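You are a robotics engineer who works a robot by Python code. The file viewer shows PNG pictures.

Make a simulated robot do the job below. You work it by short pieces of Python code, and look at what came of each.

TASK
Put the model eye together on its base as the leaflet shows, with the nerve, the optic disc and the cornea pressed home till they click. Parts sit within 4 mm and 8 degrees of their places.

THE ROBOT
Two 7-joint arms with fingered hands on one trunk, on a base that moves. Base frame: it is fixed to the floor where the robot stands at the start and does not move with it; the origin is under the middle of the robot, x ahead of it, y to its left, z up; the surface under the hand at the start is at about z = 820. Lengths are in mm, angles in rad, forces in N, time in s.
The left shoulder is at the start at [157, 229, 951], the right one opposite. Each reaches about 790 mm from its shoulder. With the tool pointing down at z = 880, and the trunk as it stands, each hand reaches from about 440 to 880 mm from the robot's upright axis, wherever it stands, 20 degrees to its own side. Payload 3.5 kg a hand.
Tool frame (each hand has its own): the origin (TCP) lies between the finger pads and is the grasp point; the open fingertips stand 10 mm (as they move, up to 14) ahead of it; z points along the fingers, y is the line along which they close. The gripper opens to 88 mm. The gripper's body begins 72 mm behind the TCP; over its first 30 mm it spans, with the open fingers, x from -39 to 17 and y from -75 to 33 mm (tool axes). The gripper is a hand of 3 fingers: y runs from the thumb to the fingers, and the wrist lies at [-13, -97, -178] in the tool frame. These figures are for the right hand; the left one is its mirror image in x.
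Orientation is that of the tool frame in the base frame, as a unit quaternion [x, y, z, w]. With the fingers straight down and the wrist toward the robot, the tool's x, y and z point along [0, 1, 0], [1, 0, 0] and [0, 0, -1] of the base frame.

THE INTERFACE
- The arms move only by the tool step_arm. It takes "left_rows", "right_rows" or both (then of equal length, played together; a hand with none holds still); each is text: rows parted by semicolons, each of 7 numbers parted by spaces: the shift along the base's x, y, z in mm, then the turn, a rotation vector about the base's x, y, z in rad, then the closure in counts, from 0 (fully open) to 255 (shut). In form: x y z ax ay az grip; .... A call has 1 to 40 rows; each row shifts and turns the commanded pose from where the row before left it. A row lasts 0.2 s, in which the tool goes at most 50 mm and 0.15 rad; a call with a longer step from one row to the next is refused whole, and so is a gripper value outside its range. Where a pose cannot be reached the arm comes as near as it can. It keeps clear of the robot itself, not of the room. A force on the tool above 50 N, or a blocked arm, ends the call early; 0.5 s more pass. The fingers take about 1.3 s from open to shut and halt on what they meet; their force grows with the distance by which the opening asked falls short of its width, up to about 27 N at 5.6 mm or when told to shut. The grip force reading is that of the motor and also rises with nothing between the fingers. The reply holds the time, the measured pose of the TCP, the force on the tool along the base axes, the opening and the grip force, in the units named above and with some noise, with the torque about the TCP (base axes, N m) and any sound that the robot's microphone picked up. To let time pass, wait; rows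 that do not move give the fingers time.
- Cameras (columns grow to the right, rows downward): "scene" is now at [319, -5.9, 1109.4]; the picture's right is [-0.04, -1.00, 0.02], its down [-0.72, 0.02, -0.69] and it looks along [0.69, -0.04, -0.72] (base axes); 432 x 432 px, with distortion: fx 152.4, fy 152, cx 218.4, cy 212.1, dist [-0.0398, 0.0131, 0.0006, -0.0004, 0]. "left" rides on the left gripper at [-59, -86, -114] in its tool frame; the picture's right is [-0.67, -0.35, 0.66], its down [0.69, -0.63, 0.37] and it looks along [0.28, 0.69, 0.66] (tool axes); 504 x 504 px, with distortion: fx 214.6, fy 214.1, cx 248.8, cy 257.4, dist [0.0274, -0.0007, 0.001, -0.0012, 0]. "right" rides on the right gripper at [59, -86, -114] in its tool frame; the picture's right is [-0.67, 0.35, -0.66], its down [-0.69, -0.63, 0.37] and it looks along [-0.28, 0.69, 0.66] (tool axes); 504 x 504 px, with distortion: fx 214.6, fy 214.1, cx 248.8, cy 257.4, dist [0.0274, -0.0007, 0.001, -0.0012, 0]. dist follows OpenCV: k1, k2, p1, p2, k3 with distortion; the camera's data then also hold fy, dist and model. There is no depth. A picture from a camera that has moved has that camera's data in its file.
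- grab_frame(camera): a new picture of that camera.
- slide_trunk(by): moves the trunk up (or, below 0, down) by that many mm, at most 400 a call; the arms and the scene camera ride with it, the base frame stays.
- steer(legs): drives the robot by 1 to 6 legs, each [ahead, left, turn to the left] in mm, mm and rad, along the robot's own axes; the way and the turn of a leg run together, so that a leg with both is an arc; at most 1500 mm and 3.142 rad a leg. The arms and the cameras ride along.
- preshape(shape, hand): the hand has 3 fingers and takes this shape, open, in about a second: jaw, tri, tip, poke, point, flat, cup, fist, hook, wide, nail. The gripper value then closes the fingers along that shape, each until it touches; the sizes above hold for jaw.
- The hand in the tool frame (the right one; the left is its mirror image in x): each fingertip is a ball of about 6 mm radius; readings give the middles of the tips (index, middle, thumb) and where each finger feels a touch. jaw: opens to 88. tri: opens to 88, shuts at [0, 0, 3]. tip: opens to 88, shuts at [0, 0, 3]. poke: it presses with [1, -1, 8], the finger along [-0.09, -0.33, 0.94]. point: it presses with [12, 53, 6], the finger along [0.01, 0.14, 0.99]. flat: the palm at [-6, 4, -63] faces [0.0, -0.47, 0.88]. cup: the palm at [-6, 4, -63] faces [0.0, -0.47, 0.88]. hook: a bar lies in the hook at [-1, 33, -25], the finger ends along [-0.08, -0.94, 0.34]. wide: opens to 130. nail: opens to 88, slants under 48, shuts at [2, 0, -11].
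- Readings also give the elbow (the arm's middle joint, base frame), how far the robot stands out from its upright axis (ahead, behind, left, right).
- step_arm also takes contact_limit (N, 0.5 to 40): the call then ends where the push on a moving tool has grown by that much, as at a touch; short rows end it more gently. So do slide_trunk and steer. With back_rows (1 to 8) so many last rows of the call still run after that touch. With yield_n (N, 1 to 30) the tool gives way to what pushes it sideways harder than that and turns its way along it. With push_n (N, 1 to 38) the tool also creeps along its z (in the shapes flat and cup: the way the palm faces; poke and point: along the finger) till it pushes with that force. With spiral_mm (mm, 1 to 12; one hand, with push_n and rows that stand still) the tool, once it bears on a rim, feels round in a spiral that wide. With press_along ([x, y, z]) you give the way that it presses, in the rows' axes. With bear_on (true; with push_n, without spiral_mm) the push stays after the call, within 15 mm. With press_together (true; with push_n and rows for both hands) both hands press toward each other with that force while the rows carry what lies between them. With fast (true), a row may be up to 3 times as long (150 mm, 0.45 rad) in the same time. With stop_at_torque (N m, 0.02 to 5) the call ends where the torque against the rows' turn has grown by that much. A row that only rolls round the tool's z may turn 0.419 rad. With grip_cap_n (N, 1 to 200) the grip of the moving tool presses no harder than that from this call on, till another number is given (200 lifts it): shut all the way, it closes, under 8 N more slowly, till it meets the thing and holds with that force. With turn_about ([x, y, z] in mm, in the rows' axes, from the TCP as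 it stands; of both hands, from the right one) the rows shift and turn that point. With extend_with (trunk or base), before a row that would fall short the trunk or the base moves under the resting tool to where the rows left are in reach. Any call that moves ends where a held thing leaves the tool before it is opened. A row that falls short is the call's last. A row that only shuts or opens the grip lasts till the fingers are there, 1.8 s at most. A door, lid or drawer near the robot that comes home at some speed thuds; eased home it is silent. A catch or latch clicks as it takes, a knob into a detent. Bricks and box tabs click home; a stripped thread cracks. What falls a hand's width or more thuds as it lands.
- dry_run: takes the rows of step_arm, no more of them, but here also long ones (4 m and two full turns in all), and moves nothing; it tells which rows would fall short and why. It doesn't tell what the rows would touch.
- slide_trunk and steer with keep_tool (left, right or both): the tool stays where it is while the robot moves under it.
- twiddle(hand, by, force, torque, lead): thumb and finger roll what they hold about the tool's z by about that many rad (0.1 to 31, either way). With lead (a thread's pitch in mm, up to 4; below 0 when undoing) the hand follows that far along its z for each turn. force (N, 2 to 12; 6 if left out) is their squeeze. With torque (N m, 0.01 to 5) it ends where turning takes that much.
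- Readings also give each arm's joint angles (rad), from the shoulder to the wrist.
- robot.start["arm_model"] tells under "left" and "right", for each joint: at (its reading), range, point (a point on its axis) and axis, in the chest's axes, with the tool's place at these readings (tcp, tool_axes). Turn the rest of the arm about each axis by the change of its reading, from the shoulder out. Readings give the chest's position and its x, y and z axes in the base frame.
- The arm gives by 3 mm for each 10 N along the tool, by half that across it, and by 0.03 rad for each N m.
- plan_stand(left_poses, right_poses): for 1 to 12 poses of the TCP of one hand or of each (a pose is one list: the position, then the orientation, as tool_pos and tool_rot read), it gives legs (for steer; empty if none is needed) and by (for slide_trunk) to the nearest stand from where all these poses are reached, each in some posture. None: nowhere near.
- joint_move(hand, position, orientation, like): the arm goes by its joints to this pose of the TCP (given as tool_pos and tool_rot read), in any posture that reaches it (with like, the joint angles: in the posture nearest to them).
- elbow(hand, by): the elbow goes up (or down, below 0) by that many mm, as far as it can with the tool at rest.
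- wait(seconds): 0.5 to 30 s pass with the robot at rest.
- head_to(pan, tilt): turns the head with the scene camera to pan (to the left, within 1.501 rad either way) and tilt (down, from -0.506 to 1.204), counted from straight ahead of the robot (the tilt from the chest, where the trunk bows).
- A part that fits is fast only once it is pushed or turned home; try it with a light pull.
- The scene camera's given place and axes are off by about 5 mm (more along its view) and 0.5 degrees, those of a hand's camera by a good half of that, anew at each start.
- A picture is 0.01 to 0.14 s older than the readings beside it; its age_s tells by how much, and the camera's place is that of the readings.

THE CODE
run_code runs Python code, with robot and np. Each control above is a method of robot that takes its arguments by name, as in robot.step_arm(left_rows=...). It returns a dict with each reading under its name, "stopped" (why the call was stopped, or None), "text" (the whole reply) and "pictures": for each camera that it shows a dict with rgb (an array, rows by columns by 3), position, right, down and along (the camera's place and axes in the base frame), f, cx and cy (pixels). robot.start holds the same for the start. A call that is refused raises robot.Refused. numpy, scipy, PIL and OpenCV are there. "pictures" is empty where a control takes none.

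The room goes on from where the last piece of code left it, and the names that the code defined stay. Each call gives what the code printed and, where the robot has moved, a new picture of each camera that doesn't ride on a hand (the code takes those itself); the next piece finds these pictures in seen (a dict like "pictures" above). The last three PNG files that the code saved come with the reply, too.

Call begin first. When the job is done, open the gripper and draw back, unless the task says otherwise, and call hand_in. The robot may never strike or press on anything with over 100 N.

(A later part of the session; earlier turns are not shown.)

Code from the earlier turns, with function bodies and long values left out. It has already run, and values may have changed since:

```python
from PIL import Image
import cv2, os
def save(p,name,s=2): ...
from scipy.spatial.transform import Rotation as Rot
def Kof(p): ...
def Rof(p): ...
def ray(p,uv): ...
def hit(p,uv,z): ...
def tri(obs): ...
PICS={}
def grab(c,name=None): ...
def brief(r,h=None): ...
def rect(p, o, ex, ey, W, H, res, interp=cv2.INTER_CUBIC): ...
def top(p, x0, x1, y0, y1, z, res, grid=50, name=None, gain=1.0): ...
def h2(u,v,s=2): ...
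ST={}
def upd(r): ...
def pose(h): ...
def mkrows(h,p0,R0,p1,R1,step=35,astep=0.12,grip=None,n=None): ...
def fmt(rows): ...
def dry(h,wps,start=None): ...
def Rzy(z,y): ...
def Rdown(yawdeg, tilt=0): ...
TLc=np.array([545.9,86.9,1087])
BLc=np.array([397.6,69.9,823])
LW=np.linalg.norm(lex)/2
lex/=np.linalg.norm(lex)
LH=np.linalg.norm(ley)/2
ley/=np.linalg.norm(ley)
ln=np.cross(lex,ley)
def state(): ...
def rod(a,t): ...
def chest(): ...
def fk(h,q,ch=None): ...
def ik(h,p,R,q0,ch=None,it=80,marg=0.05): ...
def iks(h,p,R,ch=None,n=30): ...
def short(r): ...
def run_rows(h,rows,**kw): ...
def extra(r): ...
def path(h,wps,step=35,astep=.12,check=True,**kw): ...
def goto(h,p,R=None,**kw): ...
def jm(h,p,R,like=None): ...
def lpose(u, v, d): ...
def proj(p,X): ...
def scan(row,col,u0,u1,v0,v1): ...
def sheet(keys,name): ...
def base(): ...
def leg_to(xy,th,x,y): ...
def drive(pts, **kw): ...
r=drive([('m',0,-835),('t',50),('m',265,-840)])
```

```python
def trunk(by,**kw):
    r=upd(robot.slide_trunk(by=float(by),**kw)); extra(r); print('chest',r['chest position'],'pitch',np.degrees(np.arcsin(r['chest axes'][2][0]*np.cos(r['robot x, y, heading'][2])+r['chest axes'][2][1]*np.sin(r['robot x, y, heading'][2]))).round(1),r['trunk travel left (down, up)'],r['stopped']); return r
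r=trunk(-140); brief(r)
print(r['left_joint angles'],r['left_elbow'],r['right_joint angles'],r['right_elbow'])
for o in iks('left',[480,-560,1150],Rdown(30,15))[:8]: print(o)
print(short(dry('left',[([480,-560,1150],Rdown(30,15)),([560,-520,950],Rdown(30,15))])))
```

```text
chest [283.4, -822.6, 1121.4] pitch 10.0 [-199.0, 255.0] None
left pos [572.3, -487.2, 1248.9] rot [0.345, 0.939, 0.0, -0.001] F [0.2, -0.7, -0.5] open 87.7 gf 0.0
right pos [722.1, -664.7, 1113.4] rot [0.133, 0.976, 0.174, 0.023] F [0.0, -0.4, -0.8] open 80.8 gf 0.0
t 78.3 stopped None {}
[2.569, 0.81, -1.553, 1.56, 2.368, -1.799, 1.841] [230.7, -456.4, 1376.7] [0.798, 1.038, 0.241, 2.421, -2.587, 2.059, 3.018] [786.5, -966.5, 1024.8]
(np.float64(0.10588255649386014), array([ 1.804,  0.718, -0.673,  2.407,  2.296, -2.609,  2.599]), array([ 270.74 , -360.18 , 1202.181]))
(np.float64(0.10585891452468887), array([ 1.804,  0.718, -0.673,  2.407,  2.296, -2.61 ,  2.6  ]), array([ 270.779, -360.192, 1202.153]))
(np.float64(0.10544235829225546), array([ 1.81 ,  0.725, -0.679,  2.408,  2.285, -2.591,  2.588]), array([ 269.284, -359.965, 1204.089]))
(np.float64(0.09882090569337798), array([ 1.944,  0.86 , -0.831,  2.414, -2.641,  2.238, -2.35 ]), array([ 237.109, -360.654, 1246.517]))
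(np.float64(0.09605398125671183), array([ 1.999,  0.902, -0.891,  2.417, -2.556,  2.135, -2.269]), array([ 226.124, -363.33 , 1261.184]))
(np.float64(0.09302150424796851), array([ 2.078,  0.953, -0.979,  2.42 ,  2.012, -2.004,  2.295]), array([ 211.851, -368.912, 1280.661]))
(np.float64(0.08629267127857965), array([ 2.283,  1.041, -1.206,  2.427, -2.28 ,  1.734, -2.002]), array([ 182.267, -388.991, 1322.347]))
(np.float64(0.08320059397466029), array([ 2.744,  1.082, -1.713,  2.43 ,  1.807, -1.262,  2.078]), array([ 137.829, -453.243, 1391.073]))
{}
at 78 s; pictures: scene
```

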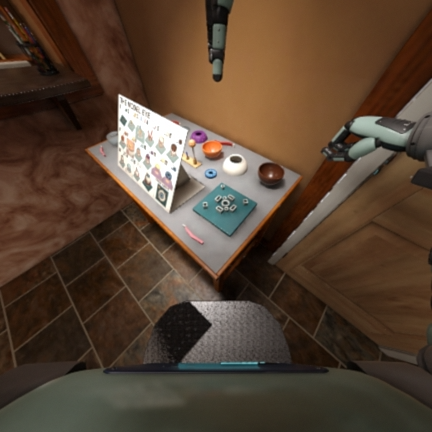

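```python
SG={'right':1,'left':-1}
CAMT={h:np.array([59.*SG[h],-86,-114]) for h in SG}
CAMR={'right':np.array([[-.67,.35,-.66],[-.69,-.63,.37],[-.28,.69,.66]]),'left':np.array([[-.67,-.35,.66],[.69,-.63,.37],[.28,.69,.66]])}
lback=np.array([ln[0],ln[1],0]);lback/=np.linalg.norm(lback)
def d_rect(P,o,e1,l1,e2,l2):
    d=P-o;a=np.clip(d@e1,0,l1);b=np.clip(d@e2,0,l2)
    return np.linalg.norm(d-a[:,None]*e1-b[:,None]*e2,axis=1)
apex=BLc-ley*190; bk=BLc+lback*190; e3=(bk-apex)/np.linalg.norm(bk-apex)
def d_leaf(P): return np.minimum(d_rect(P,TLc,lex,LW,ley,LH),d_rect(P,apex,lex,LW,e3,190))
wn=np.array([np.cos(np.radians(7)),np.sin(np.radians(7)),0])
def d_wall(P):
    d=(np.array([946,31,0])-P)@wn
    return np.where(P[:,1]<-540,d-70,d)
def hand_spheres(h,p,R,open_=True):
    s=SG[h]; w=50 if open_ else 15
    L=[([59*s,-86,-114],28),([30*s,-80,-120],15),([0,w,0],12),([0,-w,0],9),([0,35,-35],22),([0,-42,-40],16),([0,10,-70],28),([0,-30,-80],32),([-10*s,-45,-105],42),([-13*s,-64,-134],45),([-13*s,-97,-178],50)]
    return np.array([l[0] for l in L])@R.T+p,np.array([l[1] for l in L],float)
def arm_spheres(h,q,ch=None):
    p,R,pts,_=fk(h,q,ch); P,r=hand_spheres(h,p,R)
    t=np.linspace(0,1,7)[:,None]
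    A=np.r_[pts[1]+(pts[3]-pts[1])*t,pts[3]+(pts[4]-pts[3])*t[::3],pts[4]+(pts[5]-pts[4])*t]
    return np.r_[P,A],np.r_[r,np.full(7,58),np.full(3,55),np.full(7,48)]
def clear(h,q=None,ch=None):
    q=ST[h+'_joint angles'] if q is None else q
    P,r=arm_spheres(h,q,ch)
    ct=np.array([508,436,1064.]); cdir=np.array([-wn[0],-wn[1],0]); cl=np.array([-wn[1],wn[0],0])
    dc=d_rect(P,ct,cdir,2000,cl,500)
    return dict(leaf=int((d_leaf(P)-r).min()),wall=int((d_wall(P)-r).min()),tab=int((P[4:,2]-r[4:]).min()-820),counter=int((dc-r).min()))
def predict(h,wps,q=None,start=None,ch=None):
    p,R=start or pose(h); q=np.array(ST[h+'_joint angles'] if q is None else q); worst={};emax=0
    for p1,R1 in wps:
        R1=R if R1 is None else R1
        for row in mkrows(h,p,R,p1,R1,50,.2):
            p=p+np.array(row[:3]);R=Rot.from_rotvec(row[3:6])*R
            q,e,_=ik(h,p,R,q,ch,it=15,marg=.01); emax=max(emax,e)
            for k,v in clear(h,q,ch).items(): worst[k]=min(worst.get(k,1e9),v)
    worst['err']=round(float(emax),3)
    return worst,q
def viewpose(h,X,R,uv,dist):
    d=np.array([(uv[0]-248.8)/214.6,(uv[1]-257.4)/214.1,1]);d/=np.linalg.norm(d)
    dt=d@CAMR[h]
    return np.array(X,float)-R.apply(CAMT[h]+dt*dist)
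print(clear('left'),clear('right'))
C0=np.array([625,-472,855.])
VR=[(60,0,(120,330),260),(30,15,(150,220),300),(100,0,(100,380),230),(130,10,(160,300),260),(100,-15,(270,150),330),(75,25,(140,420),240),(60,-15,(130,150),290),(60,0,(270,400),300)]
for yaw,t,uv,d in VR:
    R=Rdown(yaw,t);p=viewpose('right',C0,R,uv,d); print(p,predict('right',[(p,R)])[0],short(dry('right',[(p,R)])))
```

```text
{'leaf': 190, 'wall': 365, 'tab': 269, 'counter': 849} {'leaf': 308, 'wall': 155, 'tab': 146, 'counter': 1070}
[ 669.857 -464.42   993.937] {'leaf': 139, 'wall': 148, 'tab': 134, 'counter': 866, 'err': 0.283} {'right hand would fall short': 'row 1, 2, 3, 4 (row 1: joint 5, 7 at its end (1 is at the shoulder); short by 7.0 mm and 0.017 rad; another posture of the arm reaches the last pose; with extend_with the robot looks for a place from which the rows are in reach)'}
[ 573.951 -615.904  956.408] {'leaf': 301, 'wall': 162, 'tab': -5, 'counter': 1066, 'err': 0.828} {'right hand would fall short': 'row 1, 2, 3, 4 (row 1: joint 4, 5, 7 at its end (1 is at the shoulder); short by 29.0 mm and 0.105 rad; the last pose is in reach with the trunk moved by 50.0 mm; with extend_with the robot looks for a place from which the rows are in reach)'}
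[ 635.28  -397.892  968.372] {'leaf': 50, 'wall': 151, 'tab': 132, 'counter': 787, 'err': 0.001} {}
[ 667.027 -481.78   974.699] {'leaf': 121, 'wall': 139, 'tab': 103, 'counter': 880, 'err': 0.0} {}
[ 719.666 -669.212  917.896] {'leaf': 296, 'wall': 151, 'tab': 100, 'counter': 1063, 'err': 0.0} {}
[ 608.996 -441.725  990.366] {'leaf': 97, 'wall': 159, 'tab': 59, 'counter': 836, 'err': 0.298} {'right hand would fall short': 'row 2, 3, 4, 5 (row 2: joint 5, 7 at its end (1 is at the shoulder); short by 52.0 mm and 0.017 rad; another posture of the arm reaches the last pose; with extend_with the robot looks for a place from which the rows are in reach)'}
[ 724.915 -620.011  959.921] {'leaf': 283, 'wall': 140, 'tab': 135, 'counter': 1031, 'err': 0.071} {'right hand would fall short': 'row 2, 3 (row 2: joint 5, 7 at its end (1 is at the shoulder); short by 10.0 mm and 0.035 rad; another posture of the arm reaches the last pose; with extend_with the robot looks for a place from which the rows are in reach)'}
[ 507.503 -392.49   950.339] {'leaf': -23, 'wall': 153, 'tab': 131, 'counter': 697, 'err': 0.502} {'right hand would fall short': 'row 1, 2, 3, 4, 5, 6, 7 (row 1: joint 5, 7 at its end (1 is at the shoulder); short by 8.0 mm and 0.017 rad; another posture of the arm reaches the last pose; with extend_with the robot looks for a place from which the rows are in reach)'}
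at 78 s; pictures: scene
```

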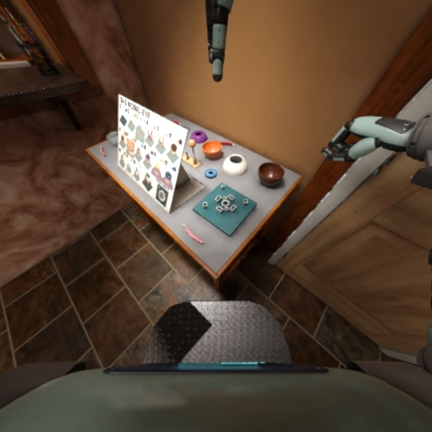

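```python
for h in ['right','left']:
    print(h)
    for yaw,t in ([(20,0),(60,0),(100,0),(140,0),(180,0),(60,40),(100,40)] if h=='right' else [(80,0),(40,0),(0,0),(-40,0),(-80,0),(10,40),(50,40)]):
        s=iks(h,[625,-472,900],Rdown(yaw,t),n=30)
        for br in (-1,1):
            ss=[x for x in s if np.sign(x[1][5])==br]
            if ss: print(yaw,t,round(ss[0][0],2),ss[0][1].round(2),ss[0][2].round(),len(ss))
```

```text
right
20 0 0.25 [ 1.83  0.58 -1.64  1.77  1.71 -1.88  2.75] [ 715. -722. 1174.] 15
20 0 0.25 [ 1.86  0.58 -1.66  1.77 -2.61  1.85 -1.57] [ 713. -721. 1180.] 5
60 0 0.6 [ 1.11  0.55 -0.82  1.92  1.23 -2.02  1.7 ] [ 728. -794.  983.] 10
60 0 0.39 [ 1.99  0.76 -1.88  1.93 -2.47  1.13 -1.73] [ 734. -761. 1225.] 7
100 0 0.69 [ 0.96  0.48 -0.53  1.83  1.41 -1.77  0.68] [ 712. -813.  945.] 12
100 0 0.18 [ 0.8  -0.06 -0.06  1.82  2.68  2.29  1.95] [ 579. -764.  885.] 6
140 0 0.93 [ 1.11  0.55 -0.62  1.54  1.94 -1.72 -0.12] [ 732. -796.  988.] 8
140 0 0.89 [ 1.28  0.73 -0.94  1.55 -1.88  1.38  2.11] [ 762. -805. 1047.] 12
180 0 0.49 [ 1.26  0.37 -0.58  1.14  2.37 -2.28 -0.56] [ 700. -738. 1010.] 7
180 0 1.02 [ 1.6   0.62 -1.37  1.16 -1.39  1.64  1.12] [ 737. -744. 1116.] 15
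60 40 0.39 [ 0.44  0.2  -0.61  2.12 -0.09 -1.28  1.03] [ 585. -888.  833.] 15
60 40 0.23 [ 2.01  0.52 -2.24  2.14  2.64  1.88 -1.21] [ 695. -710. 1207.] 1
100 40 0.52 [ 0.42  0.2  -0.18  2.    1.15 -1.1  -0.17] [ 593. -894.  834.] 14
100 40 0.2 [ 1.16  1.05 -1.33  2.03  2.66  0.43 -1.57] [ 792. -903. 1054.] 9
left
80 0 0.25 [ 1.92  0.36 -1.68  1.55  1.79 -1.84  2.75] [ 366. -427. 1181.] 10
80 0 0.5 [ 2.24  0.25 -2.07  1.54 -1.98  1.37 -1.28] [ 384. -484. 1254.] 4
40 0 0.75 [ 1.22  0.37 -0.9   1.76  1.2  -2.04  1.8 ] [ 296. -404.  993.] 9
40 0 0.25 [ 1.78  0.58 -1.58  1.77 -2.61  1.44 -1.96] [ 311. -376. 1160.] 8
0 0 0.78 [ 1.49  0.68 -1.25  1.73  1.41 -1.15  0.91] [ 262. -351. 1090.] 15
0 0 0.26 [ 2.29  0.49 -2.31  1.72 -2.03  0.16 -1.87] [ 330. -439. 1285.] 6
-40 0 0.89 [ 1.38  0.57 -1.03  1.45  1.98 -1.3  -0.17] [ 275. -364. 1055.] 13
-40 0 0.8 [ 1.81  0.67 -1.7   1.46 -1.1   0.77  2.2 ] [ 290. -365. 1173.] 8
-80 0 0.6 [ 1.34  0.2  -0.57  0.99  2.23 -2.2  -0.59] [ 345. -430. 1020.] 6
-80 0 0.85 [ 1.72  0.44 -1.53  1.   -1.21  1.53  1.16] [ 339. -395. 1131.] 10
10 40 0.51 [ 0.55  0.28 -0.55  2.    0.45 -0.92  0.5 ] [ 178. -497.  849.] 16
10 40 0.05 [ 0.94  0.69 -1.05  2.02  2.81  0.88 -2.23] [ 175. -376.  957.] 2
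50 40 0.47 [ 0.66  0.07 -0.84  1.89 -0.23 -1.67  1.48] [ 245. -530.  855.] 12
50 40 0.12 [ 0.35 -0.28 -0.6   1.88  1.88  1.21 -2.84] [ 246. -658.  838.] 4
at 78 s; pictures: none, as the robot has not moved
```

```python
QN=np.array([1.25,0.6,-0.9,1.85,1.4,-1.6,0.9])
def jcheck(h,q1):
    q0=np.array(ST[h+'_joint angles']);w={}
    for t in np.linspace(0,1,25):
        for k,v in clear(h,q0+(q1-q0)*t).items(): w[k]=min(w.get(k,1e9),v)
    return w
print(predict('left',[([520,-470,1230],Rdown(0,10))]))
r=goto('left',[520,-470,1230],Rdown(0,10));print(clear('left'))
pt=np.array([660,-640,1130.]);Rt=Rdown(100,10)
q,e,_=ik('right',pt,Rt,QN);print(q,e,jcheck('right',q))
```

```text
({'leaf': 186, 'wall': 390, 'tab': 262, 'counter': 719, 'err': 0.0}, array([ 2.087,  1.182, -1.088,  1.887,  2.213, -1.36 ,  0.862]))
{'leaf': 196, 'wall': 428, 'tab': 261, 'counter': 719}
[ 1.153  1.388 -0.26   2.245  2.197 -1.523  0.773] 0.0009640760961886426 {'leaf': 243, 'wall': 140, 'tab': 145, 'counter': 993}
at 81 s; pictures: scene
```

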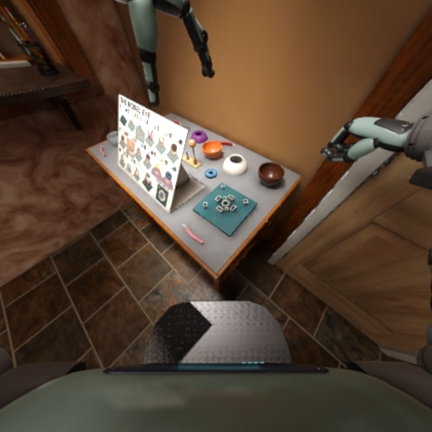

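```python
r=jm('right',pt,Rt,like=q);print(r['right_joint angles'],clear('right'))
def safe(h,wps,lim=25,tablim=15,**kw):
    w,q=predict(h,wps)
    if min(w['leaf'],w['wall'],w['counter'])<lim or w['tab']<tablim: raise RuntimeError('clearance '+str(w))
    r=path(h,wps,**kw); c=clear(h)
    if min(c['leaf'],c['wall'],c['counter'])<lim: print('NOTE clearance',c)
    return r
def settle(h,name=None):
    state(); p=grab(h,name); p['tool']=pose(h); return p
VR=[(100,0,(100,380),240),(130,10,(160,300),270),(160,0,(110,330),250),(110,30,(130,330),270),(75,25,(140,400),260),(60,0,(120,330),260),(40,10,(110,260),290),(70,-10,(130,170),310),(100,-10,(260,150),350)]
CALR=[]
for i,(yaw,t,uv,d) in enumerate(VR):
    R=Rdown(yaw,t);p=viewpose('right',C0,R,uv,d)
    try:
        safe('right',[(p,R)]); CALR.append(settle('right',f'cr{i}')); print(i,p,ST['right_joint angles'])
    except RuntimeError as e: print(i,p,str(e)[:150])
def mont(ims,name,n=3):
    ims=list(ims)
    while len(ims)%n: ims.append(np.zeros_like(ims[0]))
    Image.fromarray(np.vstack([np.hstack(ims[i:i+n]) for i in range(0,len(ims),n)])).save(name)
mont([top(p,550,730,-560,-380,855,2.2,grid=20) for p in CALR],'t1.png')
```

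```text
[1.147, 1.412, -0.278, 2.264, 2.185, -1.485, 0.768] {'leaf': 257, 'wall': 147, 'tab': 252, 'counter': 1029}
0 [ 633.85  -398.798  978.258] [1.396, 0.581, -0.826, 1.504, 1.606, -1.504, 0.639]
1 [ 669.489 -486.693  983.047] [1.143, 0.798, -0.565, 1.676, 2.061, -1.508, -0.052]
2 [ 606.227 -419.704  985.765] [1.492, 0.452, -0.759, 1.155, 2.332, -1.892, -0.365]
3 [ 668.554 -513.89   992.977] [0.756, 0.845, -0.312, 2.047, 1.639, -1.101, 0.127]
4 [ 606.211 -462.04  1004.443] [1.019, 0.513, -0.606, 2.197, 0.941, -1.836, 1.344]
5 [ 669.857 -464.42   993.937] [1.206, 0.508, -0.545, 1.861, 1.485, -2.309, 1.67]
6 [ 646.549 -577.016 1000.09 ] [1.501, 0.955, -1.045, 2.402, 1.801, -2.454, 2.695]
7 [ 740.507 -605.385  981.137] [1.023, 1.082, -0.463, 2.073, 1.878, -2.005, 1.309]
8 [ 732.018 -683.086  918.78 ] [0.565, 1.068, -0.154, 2.187, 1.936, -1.883, 0.583]
at 109 s; pictures: scene, t1.png
```

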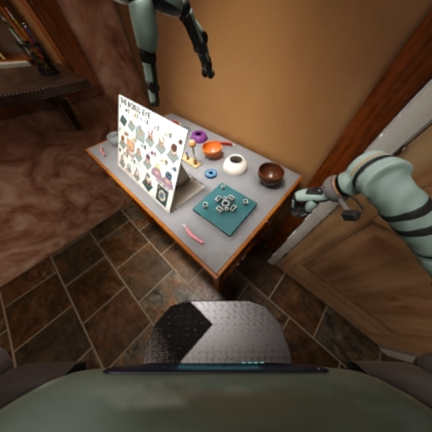

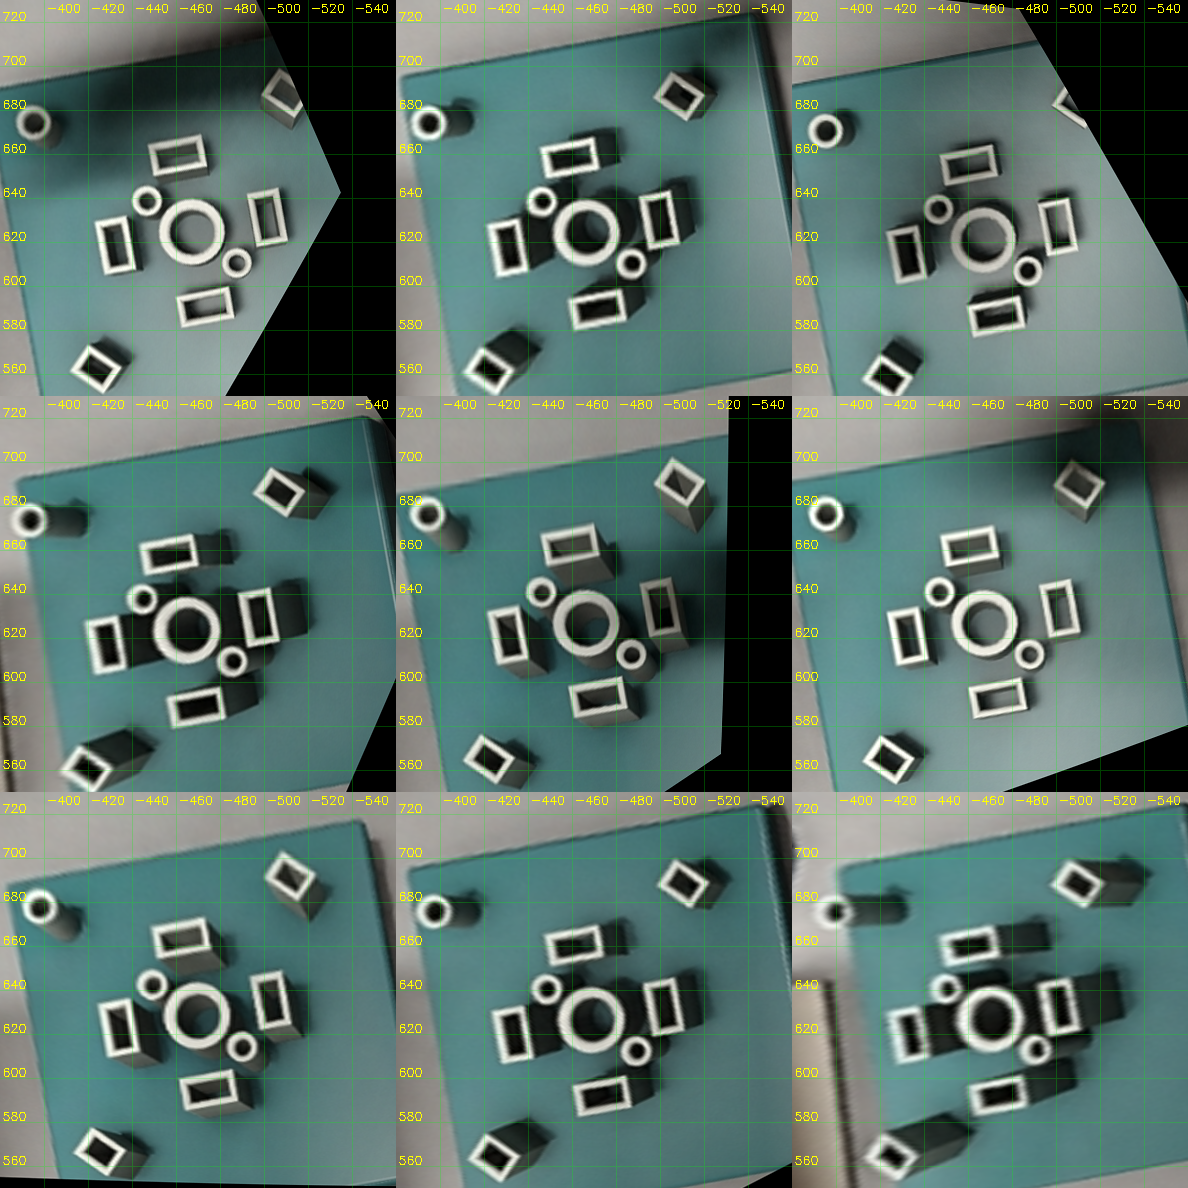

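```python
safe('right',[([720,-720,1100],Rdown(80,10))])
upd(robot.preshape(shape='fist',hand='left'))
VL=[(0,0,(400,380),270),(-30,0,(390,330),270),(-60,0,(400,350),260),(20,25,(370,380),280),(40,0,(385,330),270),(60,5,(395,260),300),(35,-10,(375,170),310),(70,20,(380,330),280),(10,-10,(260,150),330),(-10,20,(370,330),270)]
CALL=[]
safe('left',[([560,-520,1180],Rdown(10,0))])
for i,(yaw,t,uv,d) in enumerate(VL):
    R=Rdown(yaw,t);p=viewpose('left',C0,R,uv,d)
    try:
        safe('left',[(p,R)],lim=40); CALL.append(settle('left',f'cl{i}')); print(i,p,ST['left_joint angles'],clear('left'))
    except RuntimeError as e: print(i,p,str(e)[:150])
```

```text
0 [ 694.479 -453.591 1008.244] [1.813, 0.583, -1.3, 1.393, 1.784, -1.159, 0.717] {'leaf': 80, 'wall': 250, 'tab': 202, 'counter': 734}
1 [ 674.793 -450.948 1005.699] [1.686, 0.565, -1.103, 1.267, 2.135, -1.33, -0.009] {'leaf': 53, 'wall': 280, 'tab': 201, 'counter': 723}
2 [ 683.511 -497.974  998.506] [1.695, 0.344, -1.004, 0.988, 2.409, -1.656, -0.445] {'leaf': 58, 'wall': 226, 'tab': 194, 'counter': 764}
3 [ 613.184 -482.409 1022.011] [1.52, 0.784, -1.112, 2.176, 1.002, -1.529, 1.721] {'leaf': 126, 'wall': 340, 'tab': 205, 'counter': 679}
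4 [ 622.775 -422.238 1004.943] [1.695, 0.698, -1.159, 1.749, 1.581, -1.756, 1.791] {'leaf': 61, 'wall': 326, 'tab': 201, 'counter': 703}
5 [ 518.77  -454.661 1014.501] [1.897, 0.871, -1.379, 2.208, 1.805, -2.061, 2.616] {'leaf': 61, 'wall': 399, 'tab': 210, 'counter': 706}
6 [ 468.527 -387.78   982.939] clearance {'leaf': 12, 'wall': 449, 'tab': 169, 'counter': 655, 'err': 0.001}
7 [ 581.768 -488.294 1013.085] [2.255, 0.49, -1.74, 1.995, 1.854, -2.047, 3.012] {'leaf': 100, 'wall': 333, 'tab': 202, 'counter': 826}
8 [ 416.867 -418.542  925.988] [1.658, 1.363, -1.508, 2.32, 1.58, -1.098, 1.058] {'leaf': 62, 'wall': 520, 'tab': 113, 'counter': 666}
9 [ 601.807 -439.041 1001.194] [1.592, 1.035, -1.285, 1.941, 1.459, -0.635, 0.565] {'leaf': 60, 'wall': 345, 'tab': 191, 'counter': 663}
at 135 s; pictures: scene
```

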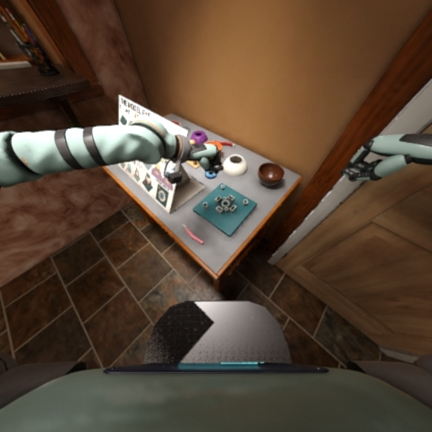

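```python
from scipy.optimize import least_squares
from scipy import ndimage as ndi
safe('left',[([540,-520,1100],Rdown(10,10))])
# socket model in plate frame (x far, y left): name: (cx,cy,kind,dims,angle)
s45=np.sqrt(.5)
SOCK={'C':(0,0,'r',13.2,0),'blue':(17.8,17.8,'r',5.2,0),'red':(-17.8,-17.8,'r',5.2,0),'gl':(62.5,62.5,'r',6.2,0),
 'N':(34.5,0,'b',(6,11.5),0),'S':(-34.5,0,'b',(6,11.5),0),'W':(0,34.5,'b',(6,11.5),90),'E':(0,-34.5,'b',(6,11.5),90),
 'NE':(53,-53,'b',(6.3,7.8),-45),'SW':(-53,53,'b',(6.3,7.8),-45)}
def R2(deg): a=np.radians(deg); return np.array([[np.cos(a),-np.sin(a)],[np.sin(a),np.cos(a)]])
def outline(s,off=0):
    if s[2]=='r':
        a=np.linspace(0,2*np.pi,48,endpoint=False); return (s[3]+off)*np.c_[np.cos(a),np.sin(a)]
    a,b=s[3][0]+off,s[3][1]+off; t=np.linspace(-1,1,12)
    return np.r_[np.c_[a*np.ones(12),b*t],np.c_[-a*np.ones(12),b*t],np.c_[a*t,b*np.ones(12)],np.c_[a*t,-b*np.ones(12)]]@R2(s[4]).T
def samp(img,uv): return ndi.map_coordinates(img,[uv[...,1],uv[...,0]],order=1,mode='constant',cval=np.nan)
def find_sock(p,s,c,yaw,z,rng_=6):
    img=p['rgb'][...,0].astype(float)
    O=[outline(s,o)@R2(yaw).T for o in (0,-2.8,2.8)]
    best=np.array(c,float)
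    for rr,st in ((rng_,.5),(.6,.1)):
        g=np.arange(-rr,rr+1e-6,st);D=np.stack(np.meshgrid(g,g),-1).reshape(-1,2)+best
        V=[]
        for o in O:
            X=D[:,None]+o[None];X=np.concatenate([X,np.full(X.shape[:2]+(1,),z)],-1)
            V.append(samp(img,proj(p,X.reshape(-1,3))).reshape(X.shape[:2]))
        if st==.5: sc=V[0].mean(1)-.5*V[1].mean(1)-.5*V[2].mean(1)
        else:
            f=lambda v:np.maximum(v-thr,0).mean(1); sc=f(V[0])-.5*f(V[1])-.5*f(V[2])
        if np.isnan(sc).mean()>.3: return None
        i=np.nanargmax(sc);best=D[i]
        if st==.5: top_=np.median(V[0][i]);thr=.6*top_;q=sc[i]/top_
    if q<.3: return None
    return proj(p,np.r_[best,z]),best,q
OBS=[]
for k,p in enumerate(CALR+CALL):
    f=find_sock(p,SOCK['C'],[625,-467],9,856,9)
    if f is None: print('none',k); continue
    for n,s in SOCK.items():
        g=find_sock(p,s,f[1]+R2(9)@np.array(s[:2]),9,856,3.5)
        if g is not None: OBS.append((p,n,g[0]))
print(len(OBS))
def corr(p,x):
    # x: camera-frame shift(3) and rotation(3)
    R=Rof(p); q=dict(p); q['position']=np.array(p['position'])+np.array(x[:3])@R
    Rn=Rot.from_rotvec(x[3:6]).as_matrix().T@R
    u,_,vt=np.linalg.svd(Rn);Rn=u@vt
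    q['right'],q['down'],q['along']=Rn; return q
names=list(SOCK)
def res(x):
    out=[]
    for p,n,uv in OBS:
        i=names.index(n);X=np.r_[x[13+2*i:15+2*i],x[12]]
        out.append(proj(corr(p,x[:6] if p['cam']=='right' else x[6:12]),X)-uv)
    return np.r_[np.ravel(out),x[:3]*.02,x[6:9]*.02]
x0=np.r_[np.zeros(12),856,np.ravel([np.array([625,-467])+R2(9)@np.array(SOCK[n][:2]) for n in names])]
so=least_squares(res,x0,loss='soft_l1',f_scale=.3,x_scale=np.r_[[1,1,1,.005,.005,.005]*2,np.ones(21)])
x=so.x;print(x[:3],np.degrees(x[3:6]),x[6:9],np.degrees(x[9:12]),x[12])
rr=so.fun[:-6].reshape(-1,2);print('rms',np.sqrt((rr**2).mean()))
for k,p in enumerate(CALR+CALL):
    m=[i for i,o in enumerate(OBS) if o[0] is p];print(k,len(m),rr[m].mean(0),rr[m].std(0))
P=x[13:].reshape(-1,2)
for n,q in zip(names,P): d=q-P[0];print(n,q,np.hypot(*d).round(1),np.degrees(np.arctan2(d[1],d[0])).round(1))
```

```text
175
[-1.655 -0.345 -4.861] [ 0.039  0.18  -0.116] [ 0.527 -3.706 -2.675] [-0.564  0.088  0.202] 857.1751215015371
rms 0.6719874784784938
0 9 [ 1.109 -0.526] [0.5   0.281]
1 10 [ 0.04  -0.911] [0.161 0.457]
2 9 [-0.546  0.687] [0.298 0.542]
3 10 [0.401 0.292] [0.247 0.675]
4 10 [-0.067 -0.082] [0.377 0.305]
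5 10 [-0.364  0.672] [0.163 0.319]
6 9 [-0.859 -0.181] [0.309 0.245]
7 10 [0.47  0.479] [0.206 0.453]
8 10 [-0.013 -0.234] [0.161 0.547]
9 9 [-0.164  0.562] [0.339 0.191]
10 10 [ 0.171 -1.007] [0.174 0.383]
11 9 [-0.096  0.283] [0.117 0.558]
12 10 [0.574 0.259] [0.299 0.312]
13 10 [-0.098  1.406] [0.179 0.178]
14 10 [-0.341 -0.412] [0.19  0.207]
15 10 [0.652 0.005] [0.438 0.143]
16 10 [ 0.255 -0.016] [0.279 0.669]
17 10 [-1.01  -0.878] [0.339 0.496]
C [ 623.255 -470.341] 0.0 0.0
blue [ 637.372 -449.768] 25.0 55.5
red [ 609.127 -490.709] 24.8 -124.7
gl [ 672.878 -398.085] 87.7 55.5
N [ 658.157 -463.231] 35.6 11.5
S [ 589.232 -475.901] 34.5 -170.7
W [ 617.436 -435.142] 35.7 99.4
E [ 630.092 -503.989] 34.3 -78.5
NE [ 686.454 -512.758] 76.1 -33.9
SW [ 560.677 -426.075] 76.7 144.7
at 137 s; pictures: scene
```

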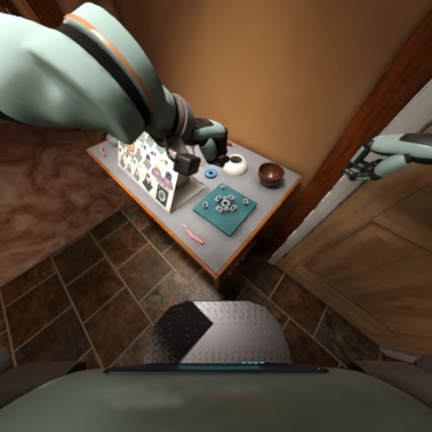

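```python
VIEWS=CALR+CALL
def fit(obs,views,perview=True):
    vi=[next(i for i,v in enumerate(views) if v is o[0]) for o in obs]; ni=[names.index(o[1]) for o in obs]
    UV=np.array([o[2] for o in obs]);vi=np.array(vi);ni=np.array(ni)
    def res(x):
        P=x[12:42].reshape(10,3);D=x[42:].reshape(-1,6);out=np.zeros_like(UV)
        for k,p in enumerate(views):
            m=vi==k; out[m]=proj(corr(p,(x[:6] if p['cam']=='right' else x[6:12])+D[k]),P[ni[m]])-UV[m]
        return np.r_[out.ravel()/.12,x[:3]/3,x[6:9]/3,(D/np.r_[[.5]*3,[.002]*3]).ravel()]
    x0=np.r_[x[:12],np.c_[P,np.full(10,857)].ravel(),np.zeros(6*len(views))]
    return least_squares(res,x0,loss='soft_l1',x_scale=np.r_[[1,1,1,.005,.005,.005]*2,np.ones(30),[1,1,1,.005,.005,.005]*len(views)])
so=fit(OBS,VIEWS);x2=so.x
print(x2[:3],np.degrees(x2[3:6]),x2[6:9],np.degrees(x2[9:12]))
print('rms',np.sqrt((so.fun[:2*len(OBS)]**2).mean())*.12)
P3=x2[12:42].reshape(10,3);D=x2[42:].reshape(-1,6)
for n,q in zip(names,P3): d=q-P3[0];print(n,q,np.hypot(*d[:2]).round(1),np.degrees(np.arctan2(d[1],d[0])).round(1))
print(np.c_[D[:,:3],D[:,3:]*1000].round(1))
acc=[]
for k,p in enumerate(VIEWS):
    if k in (7,8,16): continue
    q=corr(p,(x2[:6] if p['cam']=='right' else x2[6:12])+D[k])
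    e1=np.r_[R2(10.4)@[0,-1],0];e2=np.r_[R2(10.4)@[-1,0],0]
    im=rect(q,np.r_[P3[0,:2],P3[4:8,2].mean()]-e1*75-e2*75,e1,e2,150,150,7).astype(float); im[im.sum(2)==0]=np.nan; acc.append(im)
im=np.nanmedian(acc,0).astype(np.uint8);Image.fromarray(im).save('t1.png')
```

```text
[-0.928  0.461 -4.287] [ 0.133 -0.067 -0.006] [ 1.706 -1.237 -1.807] [-0.225  0.019  0.023]
rms 0.08492374755905051
C [ 623.455 -469.833  855.47 ] 0.0 0.0
blue [ 637.557 -449.337  855.631] 24.9 55.5
red [ 609.315 -490.288  855.508] 24.9 -124.7
gl [ 673.191 -397.581  855.486] 87.7 55.5
N [ 657.745 -463.48   857.688] 34.9 10.5
S [ 589.185 -476.11   857.669] 34.8 -169.6
W [ 617.233 -435.525  857.679] 34.9 100.3
E [ 629.833 -504.037  857.652] 34.8 -79.4
NE [ 685.833 -512.78   857.568] 75.7 -34.5
SW [ 561.079 -426.868  857.671] 75.7 145.4
[[-0.  -0.1  1.2 -0.1  0.6 -0.4]
 [ 0.1 -0.6  0.3  2.   0.   0.1]
 [ 0.   0.2 -0.4 -0.5 -0.6 -0.6]
 [ 0.1  0.2 -0.2  0.3  1.4 -1.5]
 [ 0.2 -0.1 -0.4  0.   0.1  1.1]
 [-0.3  0.5  0.6 -0.9 -0.8 -0.4]
 [-0.3 -0.  -0.2  0.2 -1.   0.4]
 [ 0.1  0.2  0.1 -1.2  1.7 -0.5]
 [ 0.  -0.4 -0.5  0.5 -1.1  2.4]
 [-0.3  0.3 -0.1 -0.8  0.2  1.5]
 [ 0.1 -0.6 -0.   1.6  0.4 -0.8]
 [-0.4 -0.1 -0.5 -1.5 -0.6 -0.9]
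 [ 0.2  0.1 -0.  -1.2  1.2  1.4]
 [-0.1  0.8  0.1 -2.3 -0.3  0.7]
 [ 0.2 -0.3  0.9  1.2 -0.3 -0.3]
 [ 0.2 -0.  -0.3  0.1  0.4 -0.4]
 [ 0.3  0.1 -0.2  1.2 -0.  -1. ]
 [-0.2 -0.1  1.1  1.4 -1.   0.2]]
at 137 s; pictures: t1.png
```

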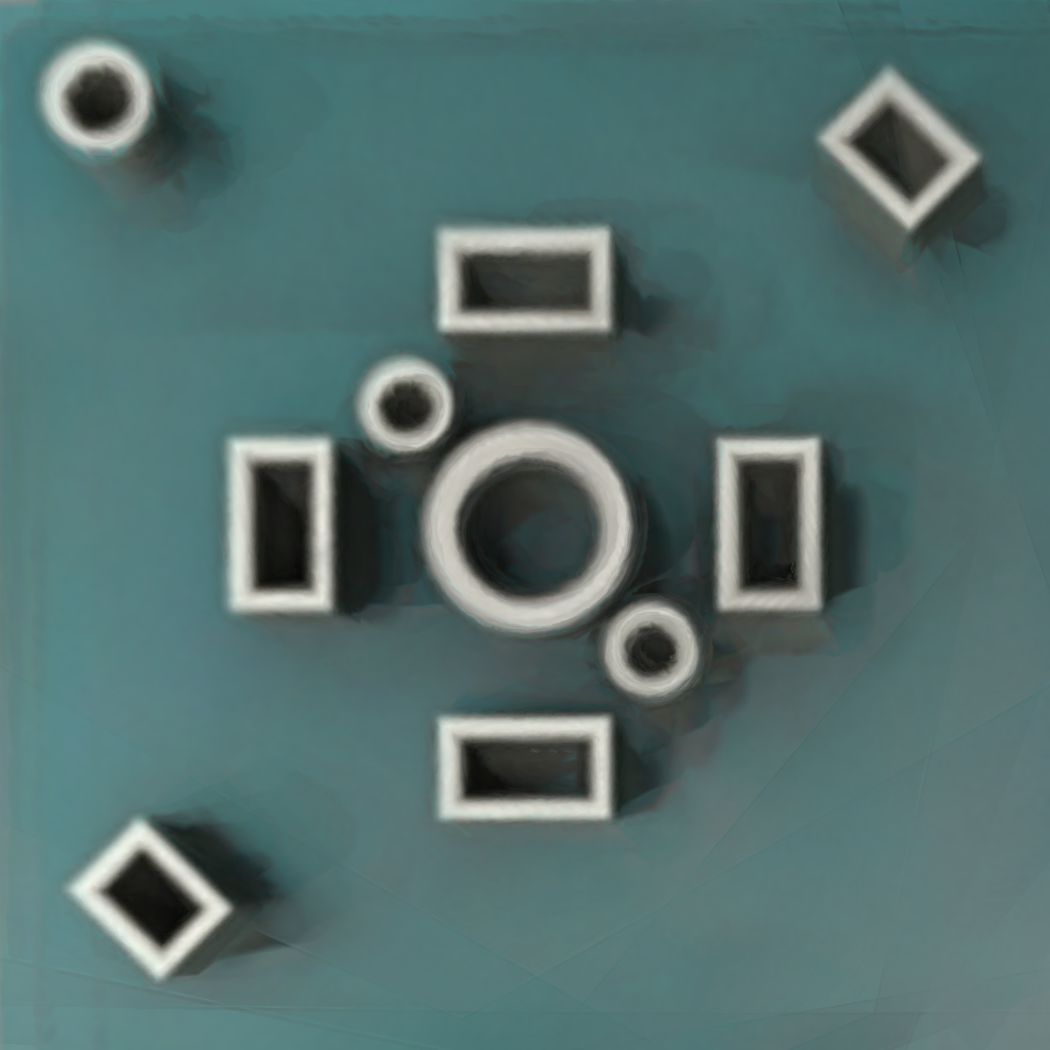

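```python
HE={'right':x2[:6].copy(),'left':x2[6:12].copy()}
PC=P3[0].copy(); PYAW=10.45
RAD={'C':(0,0),'blue':(24.9,45),'red':(24.9,-135),'gl':(87.7,45),'N':(34.85,0),'S':(34.85,180),'W':(34.85,90),'E':(34.85,-90),'NE':(75.7,-45),'SW':(75.7,135)}
for n,(r_,a_) in RAD.items():
    s=SOCK[n]; SOCK[n]=(r_*np.cos(np.radians(a_)),r_*np.sin(np.radians(a_)))+s[2:]
SOCK['C']=(0,0,'r',12.7,0)
def sockpos(n,c=None,yaw=None):
    c=PC if c is None else c; yaw=PYAW if yaw is None else yaw
    return np.r_[c[:2]+R2(yaw)@np.array(SOCK[n][:2]),c[2]+(2.15 if SOCK[n][2]=='b' else 0)]
def shot(h,name=None,wait=True):
    if wait: state()
    p=grab(h)
    if h in HE:
        p=corr(p,HE[h])
    p['tools']={k:pose(k) for k in ('left','right')}; p['st']=dict(ST)
    if name: PICS[name]=p
    return p
for k in list(PICS):
    if PICS[k]['cam'] in HE: PICS[k]=corr(PICS[k],HE[PICS[k]['cam']])
safe('left',[([450,-560,1150],Rdown(20,10))])
RK=np.array([680,-90,860.])
for i,(yaw,t,uv,d) in enumerate([(120,25,(170,330),330),(135,10,(150,230),330),(100,20,(120,330),300)]):
    R=Rdown(yaw,t);p=viewpose('right',RK,R,uv,d);print(p,predict('right',[([730,-500,1050],R),(p,R)])[0],short(dry('right',[([730,-500,1050],R),(p,R)])))
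```

```text
[ 710.176 -182.457 1024.599] {'leaf': 46, 'wall': 78, 'tab': 113, 'counter': 650, 'err': 0.307} {'right hand would fall short': 'row 9, 10 (row 9: the arm is stretched; short by 52.0 mm and 0.0 rad; no clear posture reaches the last pose from here; it does with the base 100.0 mm ahead and 0.0 to the left and the trunk moved by -150.0; with extend_with the robot looks for a place from which the rows are in reach)'}
[ 832.3   -109.693  999.899] {'leaf': 116, 'wall': 67, 'tab': 168, 'counter': 735, 'err': 0.789} {'right hand would fall short': 'row 7, 8, 9, 10, 11 (row 7: the arm is stretched; short by 50.0 mm and 0.0 rad; no clear posture reaches the last pose from here; it does with the base 300.0 mm ahead and 0.0 to the left and the trunk moved by -150.0; with extend_with the robot looks for a place from which the rows are in reach)'}
[ 718.159 -125.742 1034.042] {'leaf': 6, 'wall': 129, 'tab': 126, 'counter': 622, 'err': 0.458} {'right hand would fall short': 'row 9, 10, 11 (row 9: the arm is stretched; short by 18.0 mm and 0.0 rad; no clear posture reaches the last pose from here; it does with the base 200.0 mm ahead and 0.0 to the left; with extend_with the robot looks for a place from which the rows are in reach)'}
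at 138 s; pictures: scene
```

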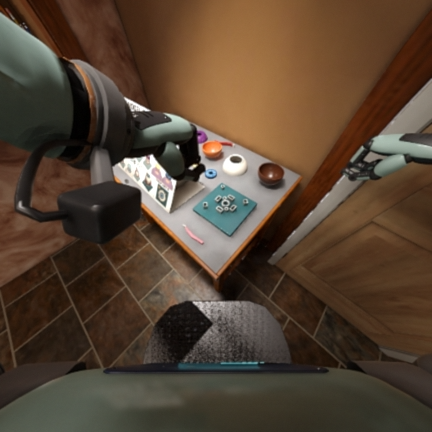

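```python
def crop(p,X,half=60,s=5,name=None):
    uv=proj(p,X) if len(X)==3 else np.array(X); u,v=int(round(uv[0])),int(round(uv[1]))
    M=np.array([[s,0,-(u-half)*s+(s-1)/2],[0,s,-(v-half)*s+(s-1)/2]],float)
    im=cv2.warpAffine(p['rgb'],M,(2*half*s,2*half*s),flags=cv2.INTER_CUBIC)
    if name: Image.fromarray(im).save(name)
    return im,(u-half,v-half)
def virt(p,X,half,res,up=(0,0,1),gain=1):
    # view toward X, upright, mm scale at X.  returns image, and origin/axes
    d=np.array(X,float)-p['position'];d/=np.linalg.norm(d); ex=np.cross(d,up);ex/=np.linalg.norm(ex);ey=np.cross(d,ex)
    o=np.array(X,float)-ex*half-ey*half
    im=rect(p,o,ex,ey,2*half,2*half,res)
    if gain!=1: im=np.clip(im.astype(float)*gain,0,255).astype(np.uint8)
    return np.ascontiguousarray(im),(p,o,ex,ey,res)
def vpx(V,u,v):
    p,o,ex,ey,res=V; return (p,proj(p,o+ex*(u+.5)/res+ey*(v+.5)/res))
def vproj(V,X):
    p,o,ex,ey,res=V; X=np.array(X,float).reshape(-1,3); n=np.cross(ex,ey); c=np.array(p['position']); d=X-c
    Y=c+d*(((o-c)@n)/(d@n))[:,None]; return np.c_[(Y-o)@ex,(Y-o)@ey]*res-.5
safe('right',[([730,-500,1050],Rdown(100,15)),([750,-290,1000],Rdown(100,15))]);a=shot('right','rk1');print(clear('right'))
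safe('right',[([800,-330,1010],Rdown(135,15))]);b=shot('right','rk2');print(clear('right'))
save(a,'right.png')
mont([virt(a,RK,130,2.4)[0],virt(b,RK,130,2.4)[0]],'t1.png',2)
mont([top(q,620,1000,-420,80,820,1.3) for q in (a,b)],'t2.png',2)
```

```text
{'leaf': 111, 'wall': 150, 'tab': 192, 'counter': 709}
Traceback (most recent call last):
  File "code26", line 21, in <module>
    safe('right',[([800,-330,1010],Rdown(135,15))]);b=shot('right','rk2');print(clear('right'))
    ~~~~^^^^^^^^^^^^^^^^^^^^^^^^^^^^^^^^^^^^^^^^^^^
  File "code21", line 6, in safe
    r=path(h,wps,**kw); c=clear(h)
  File "code7", line 19, in path
    if s: raise RuntimeError('dry: '+str(s))
          ^^^^^^^^^^^^^^^^^^^^^^^^^^^^^^^^^^
RuntimeError: dry: {'right hand would fall short': 'row 1, 2, 3 (row 1: the arm is stretched; short by 5.0 mm and 0.052 rad; no clear posture reaches the last pose from here; it does with the base 100.0 mm ahead and 0.0 to the left and the trunk moved by -150.0; with extend_with the robot looks for a place from which the rows are in reach)'}
at 143 s; pictures: scene
```

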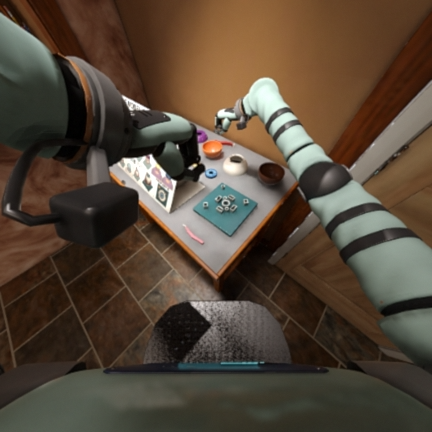

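```python
safe('right',[([790,-400,1030],Rdown(110,15))]);b=shot('right','rk2');print(clear('right'))
save(a,'right.png')
mont([virt(a,RK,130,2.4)[0],virt(b,RK,130,2.4)[0]],'t1.png',2)
```

```text
{'leaf': 170, 'wall': 60, 'tab': 174, 'counter': 825}
at 145 s; pictures: scene, right.png, t1.png
```

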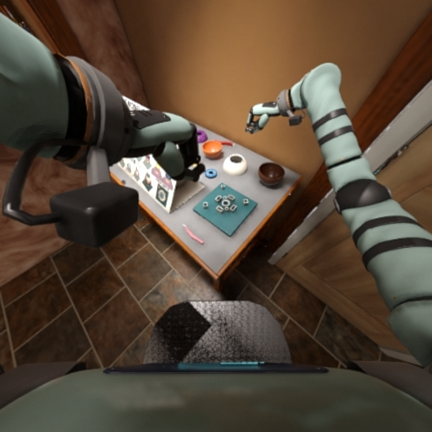

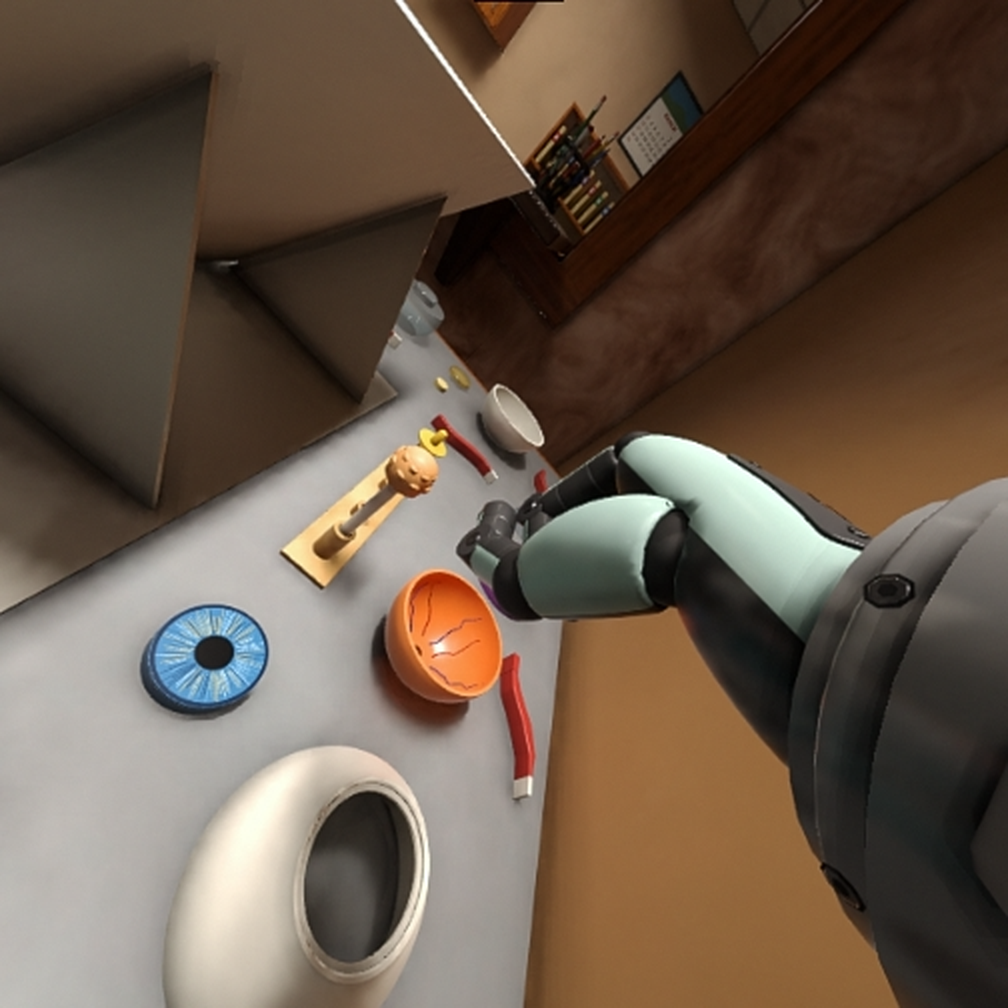

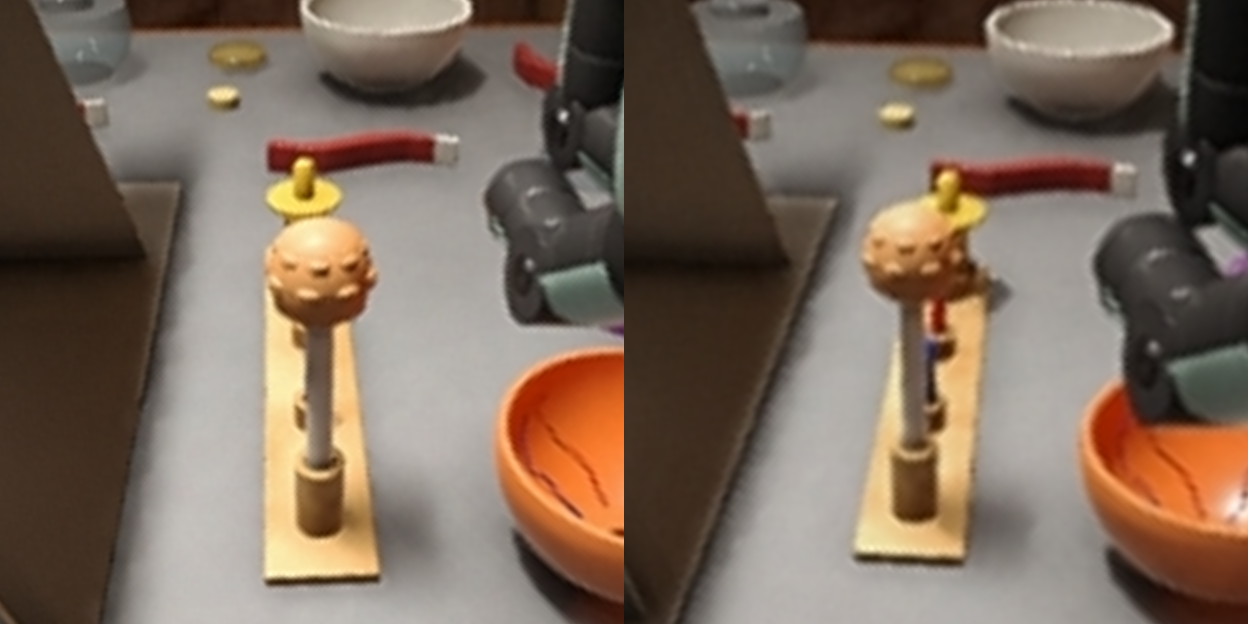

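```python
def rpose(a,l,z,yaw,tilt=0):
    xy,th=base(); return np.r_[xy+R2(np.degrees(th))@np.array([a,l]),z],Rdown(np.degrees(th)+yaw,tilt)
safe('right',[([740,-560,1100],Rdown(100,15)),rpose(430,-200,1170,40,15)])
safe('left',[rpose(430,170,1180,-40,15)])
print(ST['stands out'],ST['left_elbow'],ST['right_elbow'])
r=trunk(60);brief(r);print(ST['stands out'],ST['left_elbow'],ST['right_elbow'])
r=drive([('m',60,-840),('t',7.2),('m',40,-250)])
upd(robot.head_to(pan=.6,tilt=.6));p=shot('scene','c1');save(p,'scene.png',2)
```

```text
[456.0, 261.0, 565.0, 573.0] [3.9, -381.3, 1249.8] [798.7, -982.6, 1127.6]
chest [269.8, -837.7, 1185.3] pitch 5.9 [-259.0, 195.0] None
left pos [421.2, -405.6, 1240.3] rot [0.644, 0.754, 0.1, 0.085] F [-0.4, 1.1, -0.4] open 0.0 gf 0.0
right pos [702.5, -645.2, 1229.2] rot [0.004, 0.991, 0.133, 0.002] F [0.1, 0.0, -0.8] open 80.8 gf 0.1
t 150.4 stopped None {}
[455.0, 261.0, 559.0, 579.0] [14.3, -374.4, 1287.9] [767.1, -1038.4, 1248.1]
base [39.4, -254.2, 0.111] stopped None out [455.0, 265.0, 560.0, 578.0]
at 159 s; pictures: scene, scene.png
```

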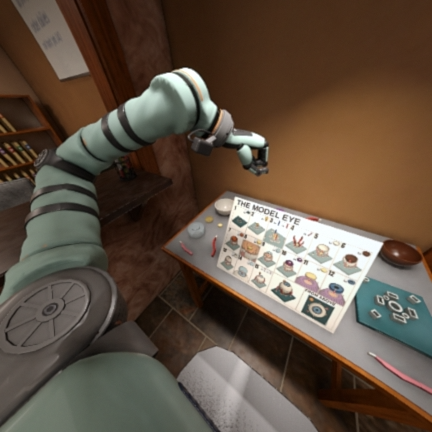

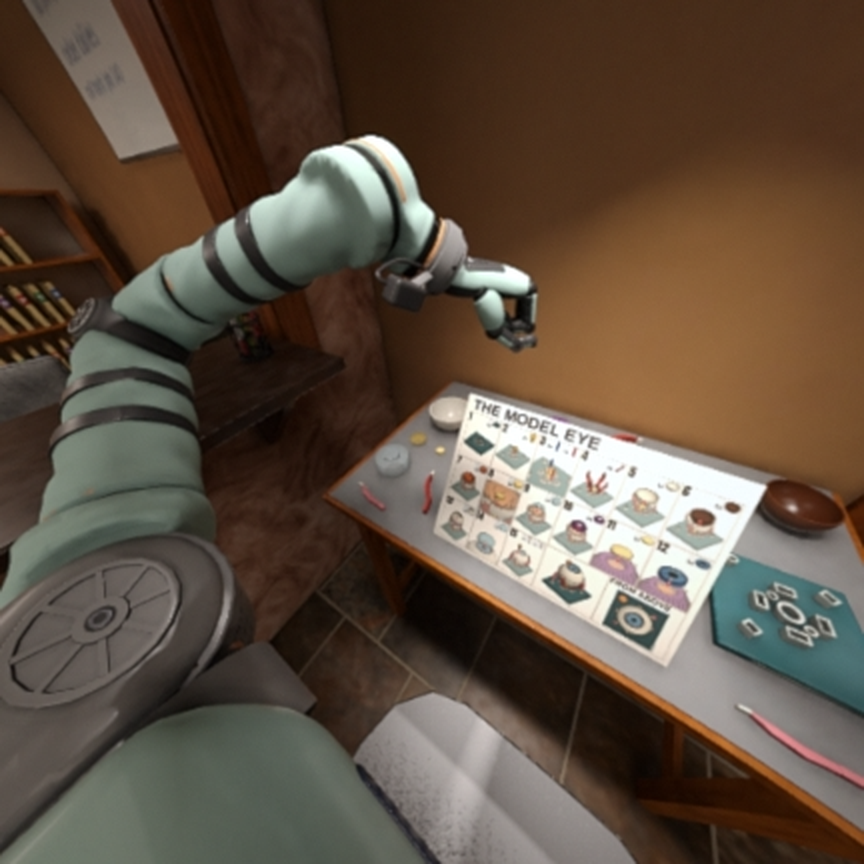

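```python
print(tri([(PICS['c1'],h2(344,363)),(PICS['a_scene'],h2(254,859,3)),(PICS['a_left'],h2(436,866)),(PICS['side1'],h2(613,420))]))
print(hit(PICS['a_scene'],h2(0,1190,3),1075),hit(PICS['c1'],h2(200,440),1075),hit(PICS['a_left'],h2(470,1000),1075))
print('table corners',tri([(PICS['c1'],h2(323,497)),(PICS['a_scene'],h2(278,1218,3))]))
w=[([430,130,1200],Rdown(30,10))]
print(predict('left',w)[0],short(dry('left',w)))
safe('left',w);a=shot('left','l1');save(a,'left.png');print(ST['left_elbow'],clear('left'))
```

```text
(array([ 502.748,  429.392, 1067.657]), [array([ 0.8, -0.5]), array([2.7, 2. ]), array([-5.6,  1.7]), array([-1. , -0.4])])
[ 264.569  398.508 1075.   ] [ 166.07   393.391 1075.   ] [ 389.345  392.184 1075.   ]
table corners (array([306.427, 353.056, 812.137]), [array([ 0.8, -1. ]), array([-1.2,  3.6])])
{'leaf': 136, 'wall': 439, 'tab': 321, 'counter': 202, 'err': 0.0} {}
[104.6, 269.4, 1299.8] {'leaf': 148, 'wall': 447, 'tab': 322, 'counter': 203}
at 162 s; pictures: scene, left.png
```

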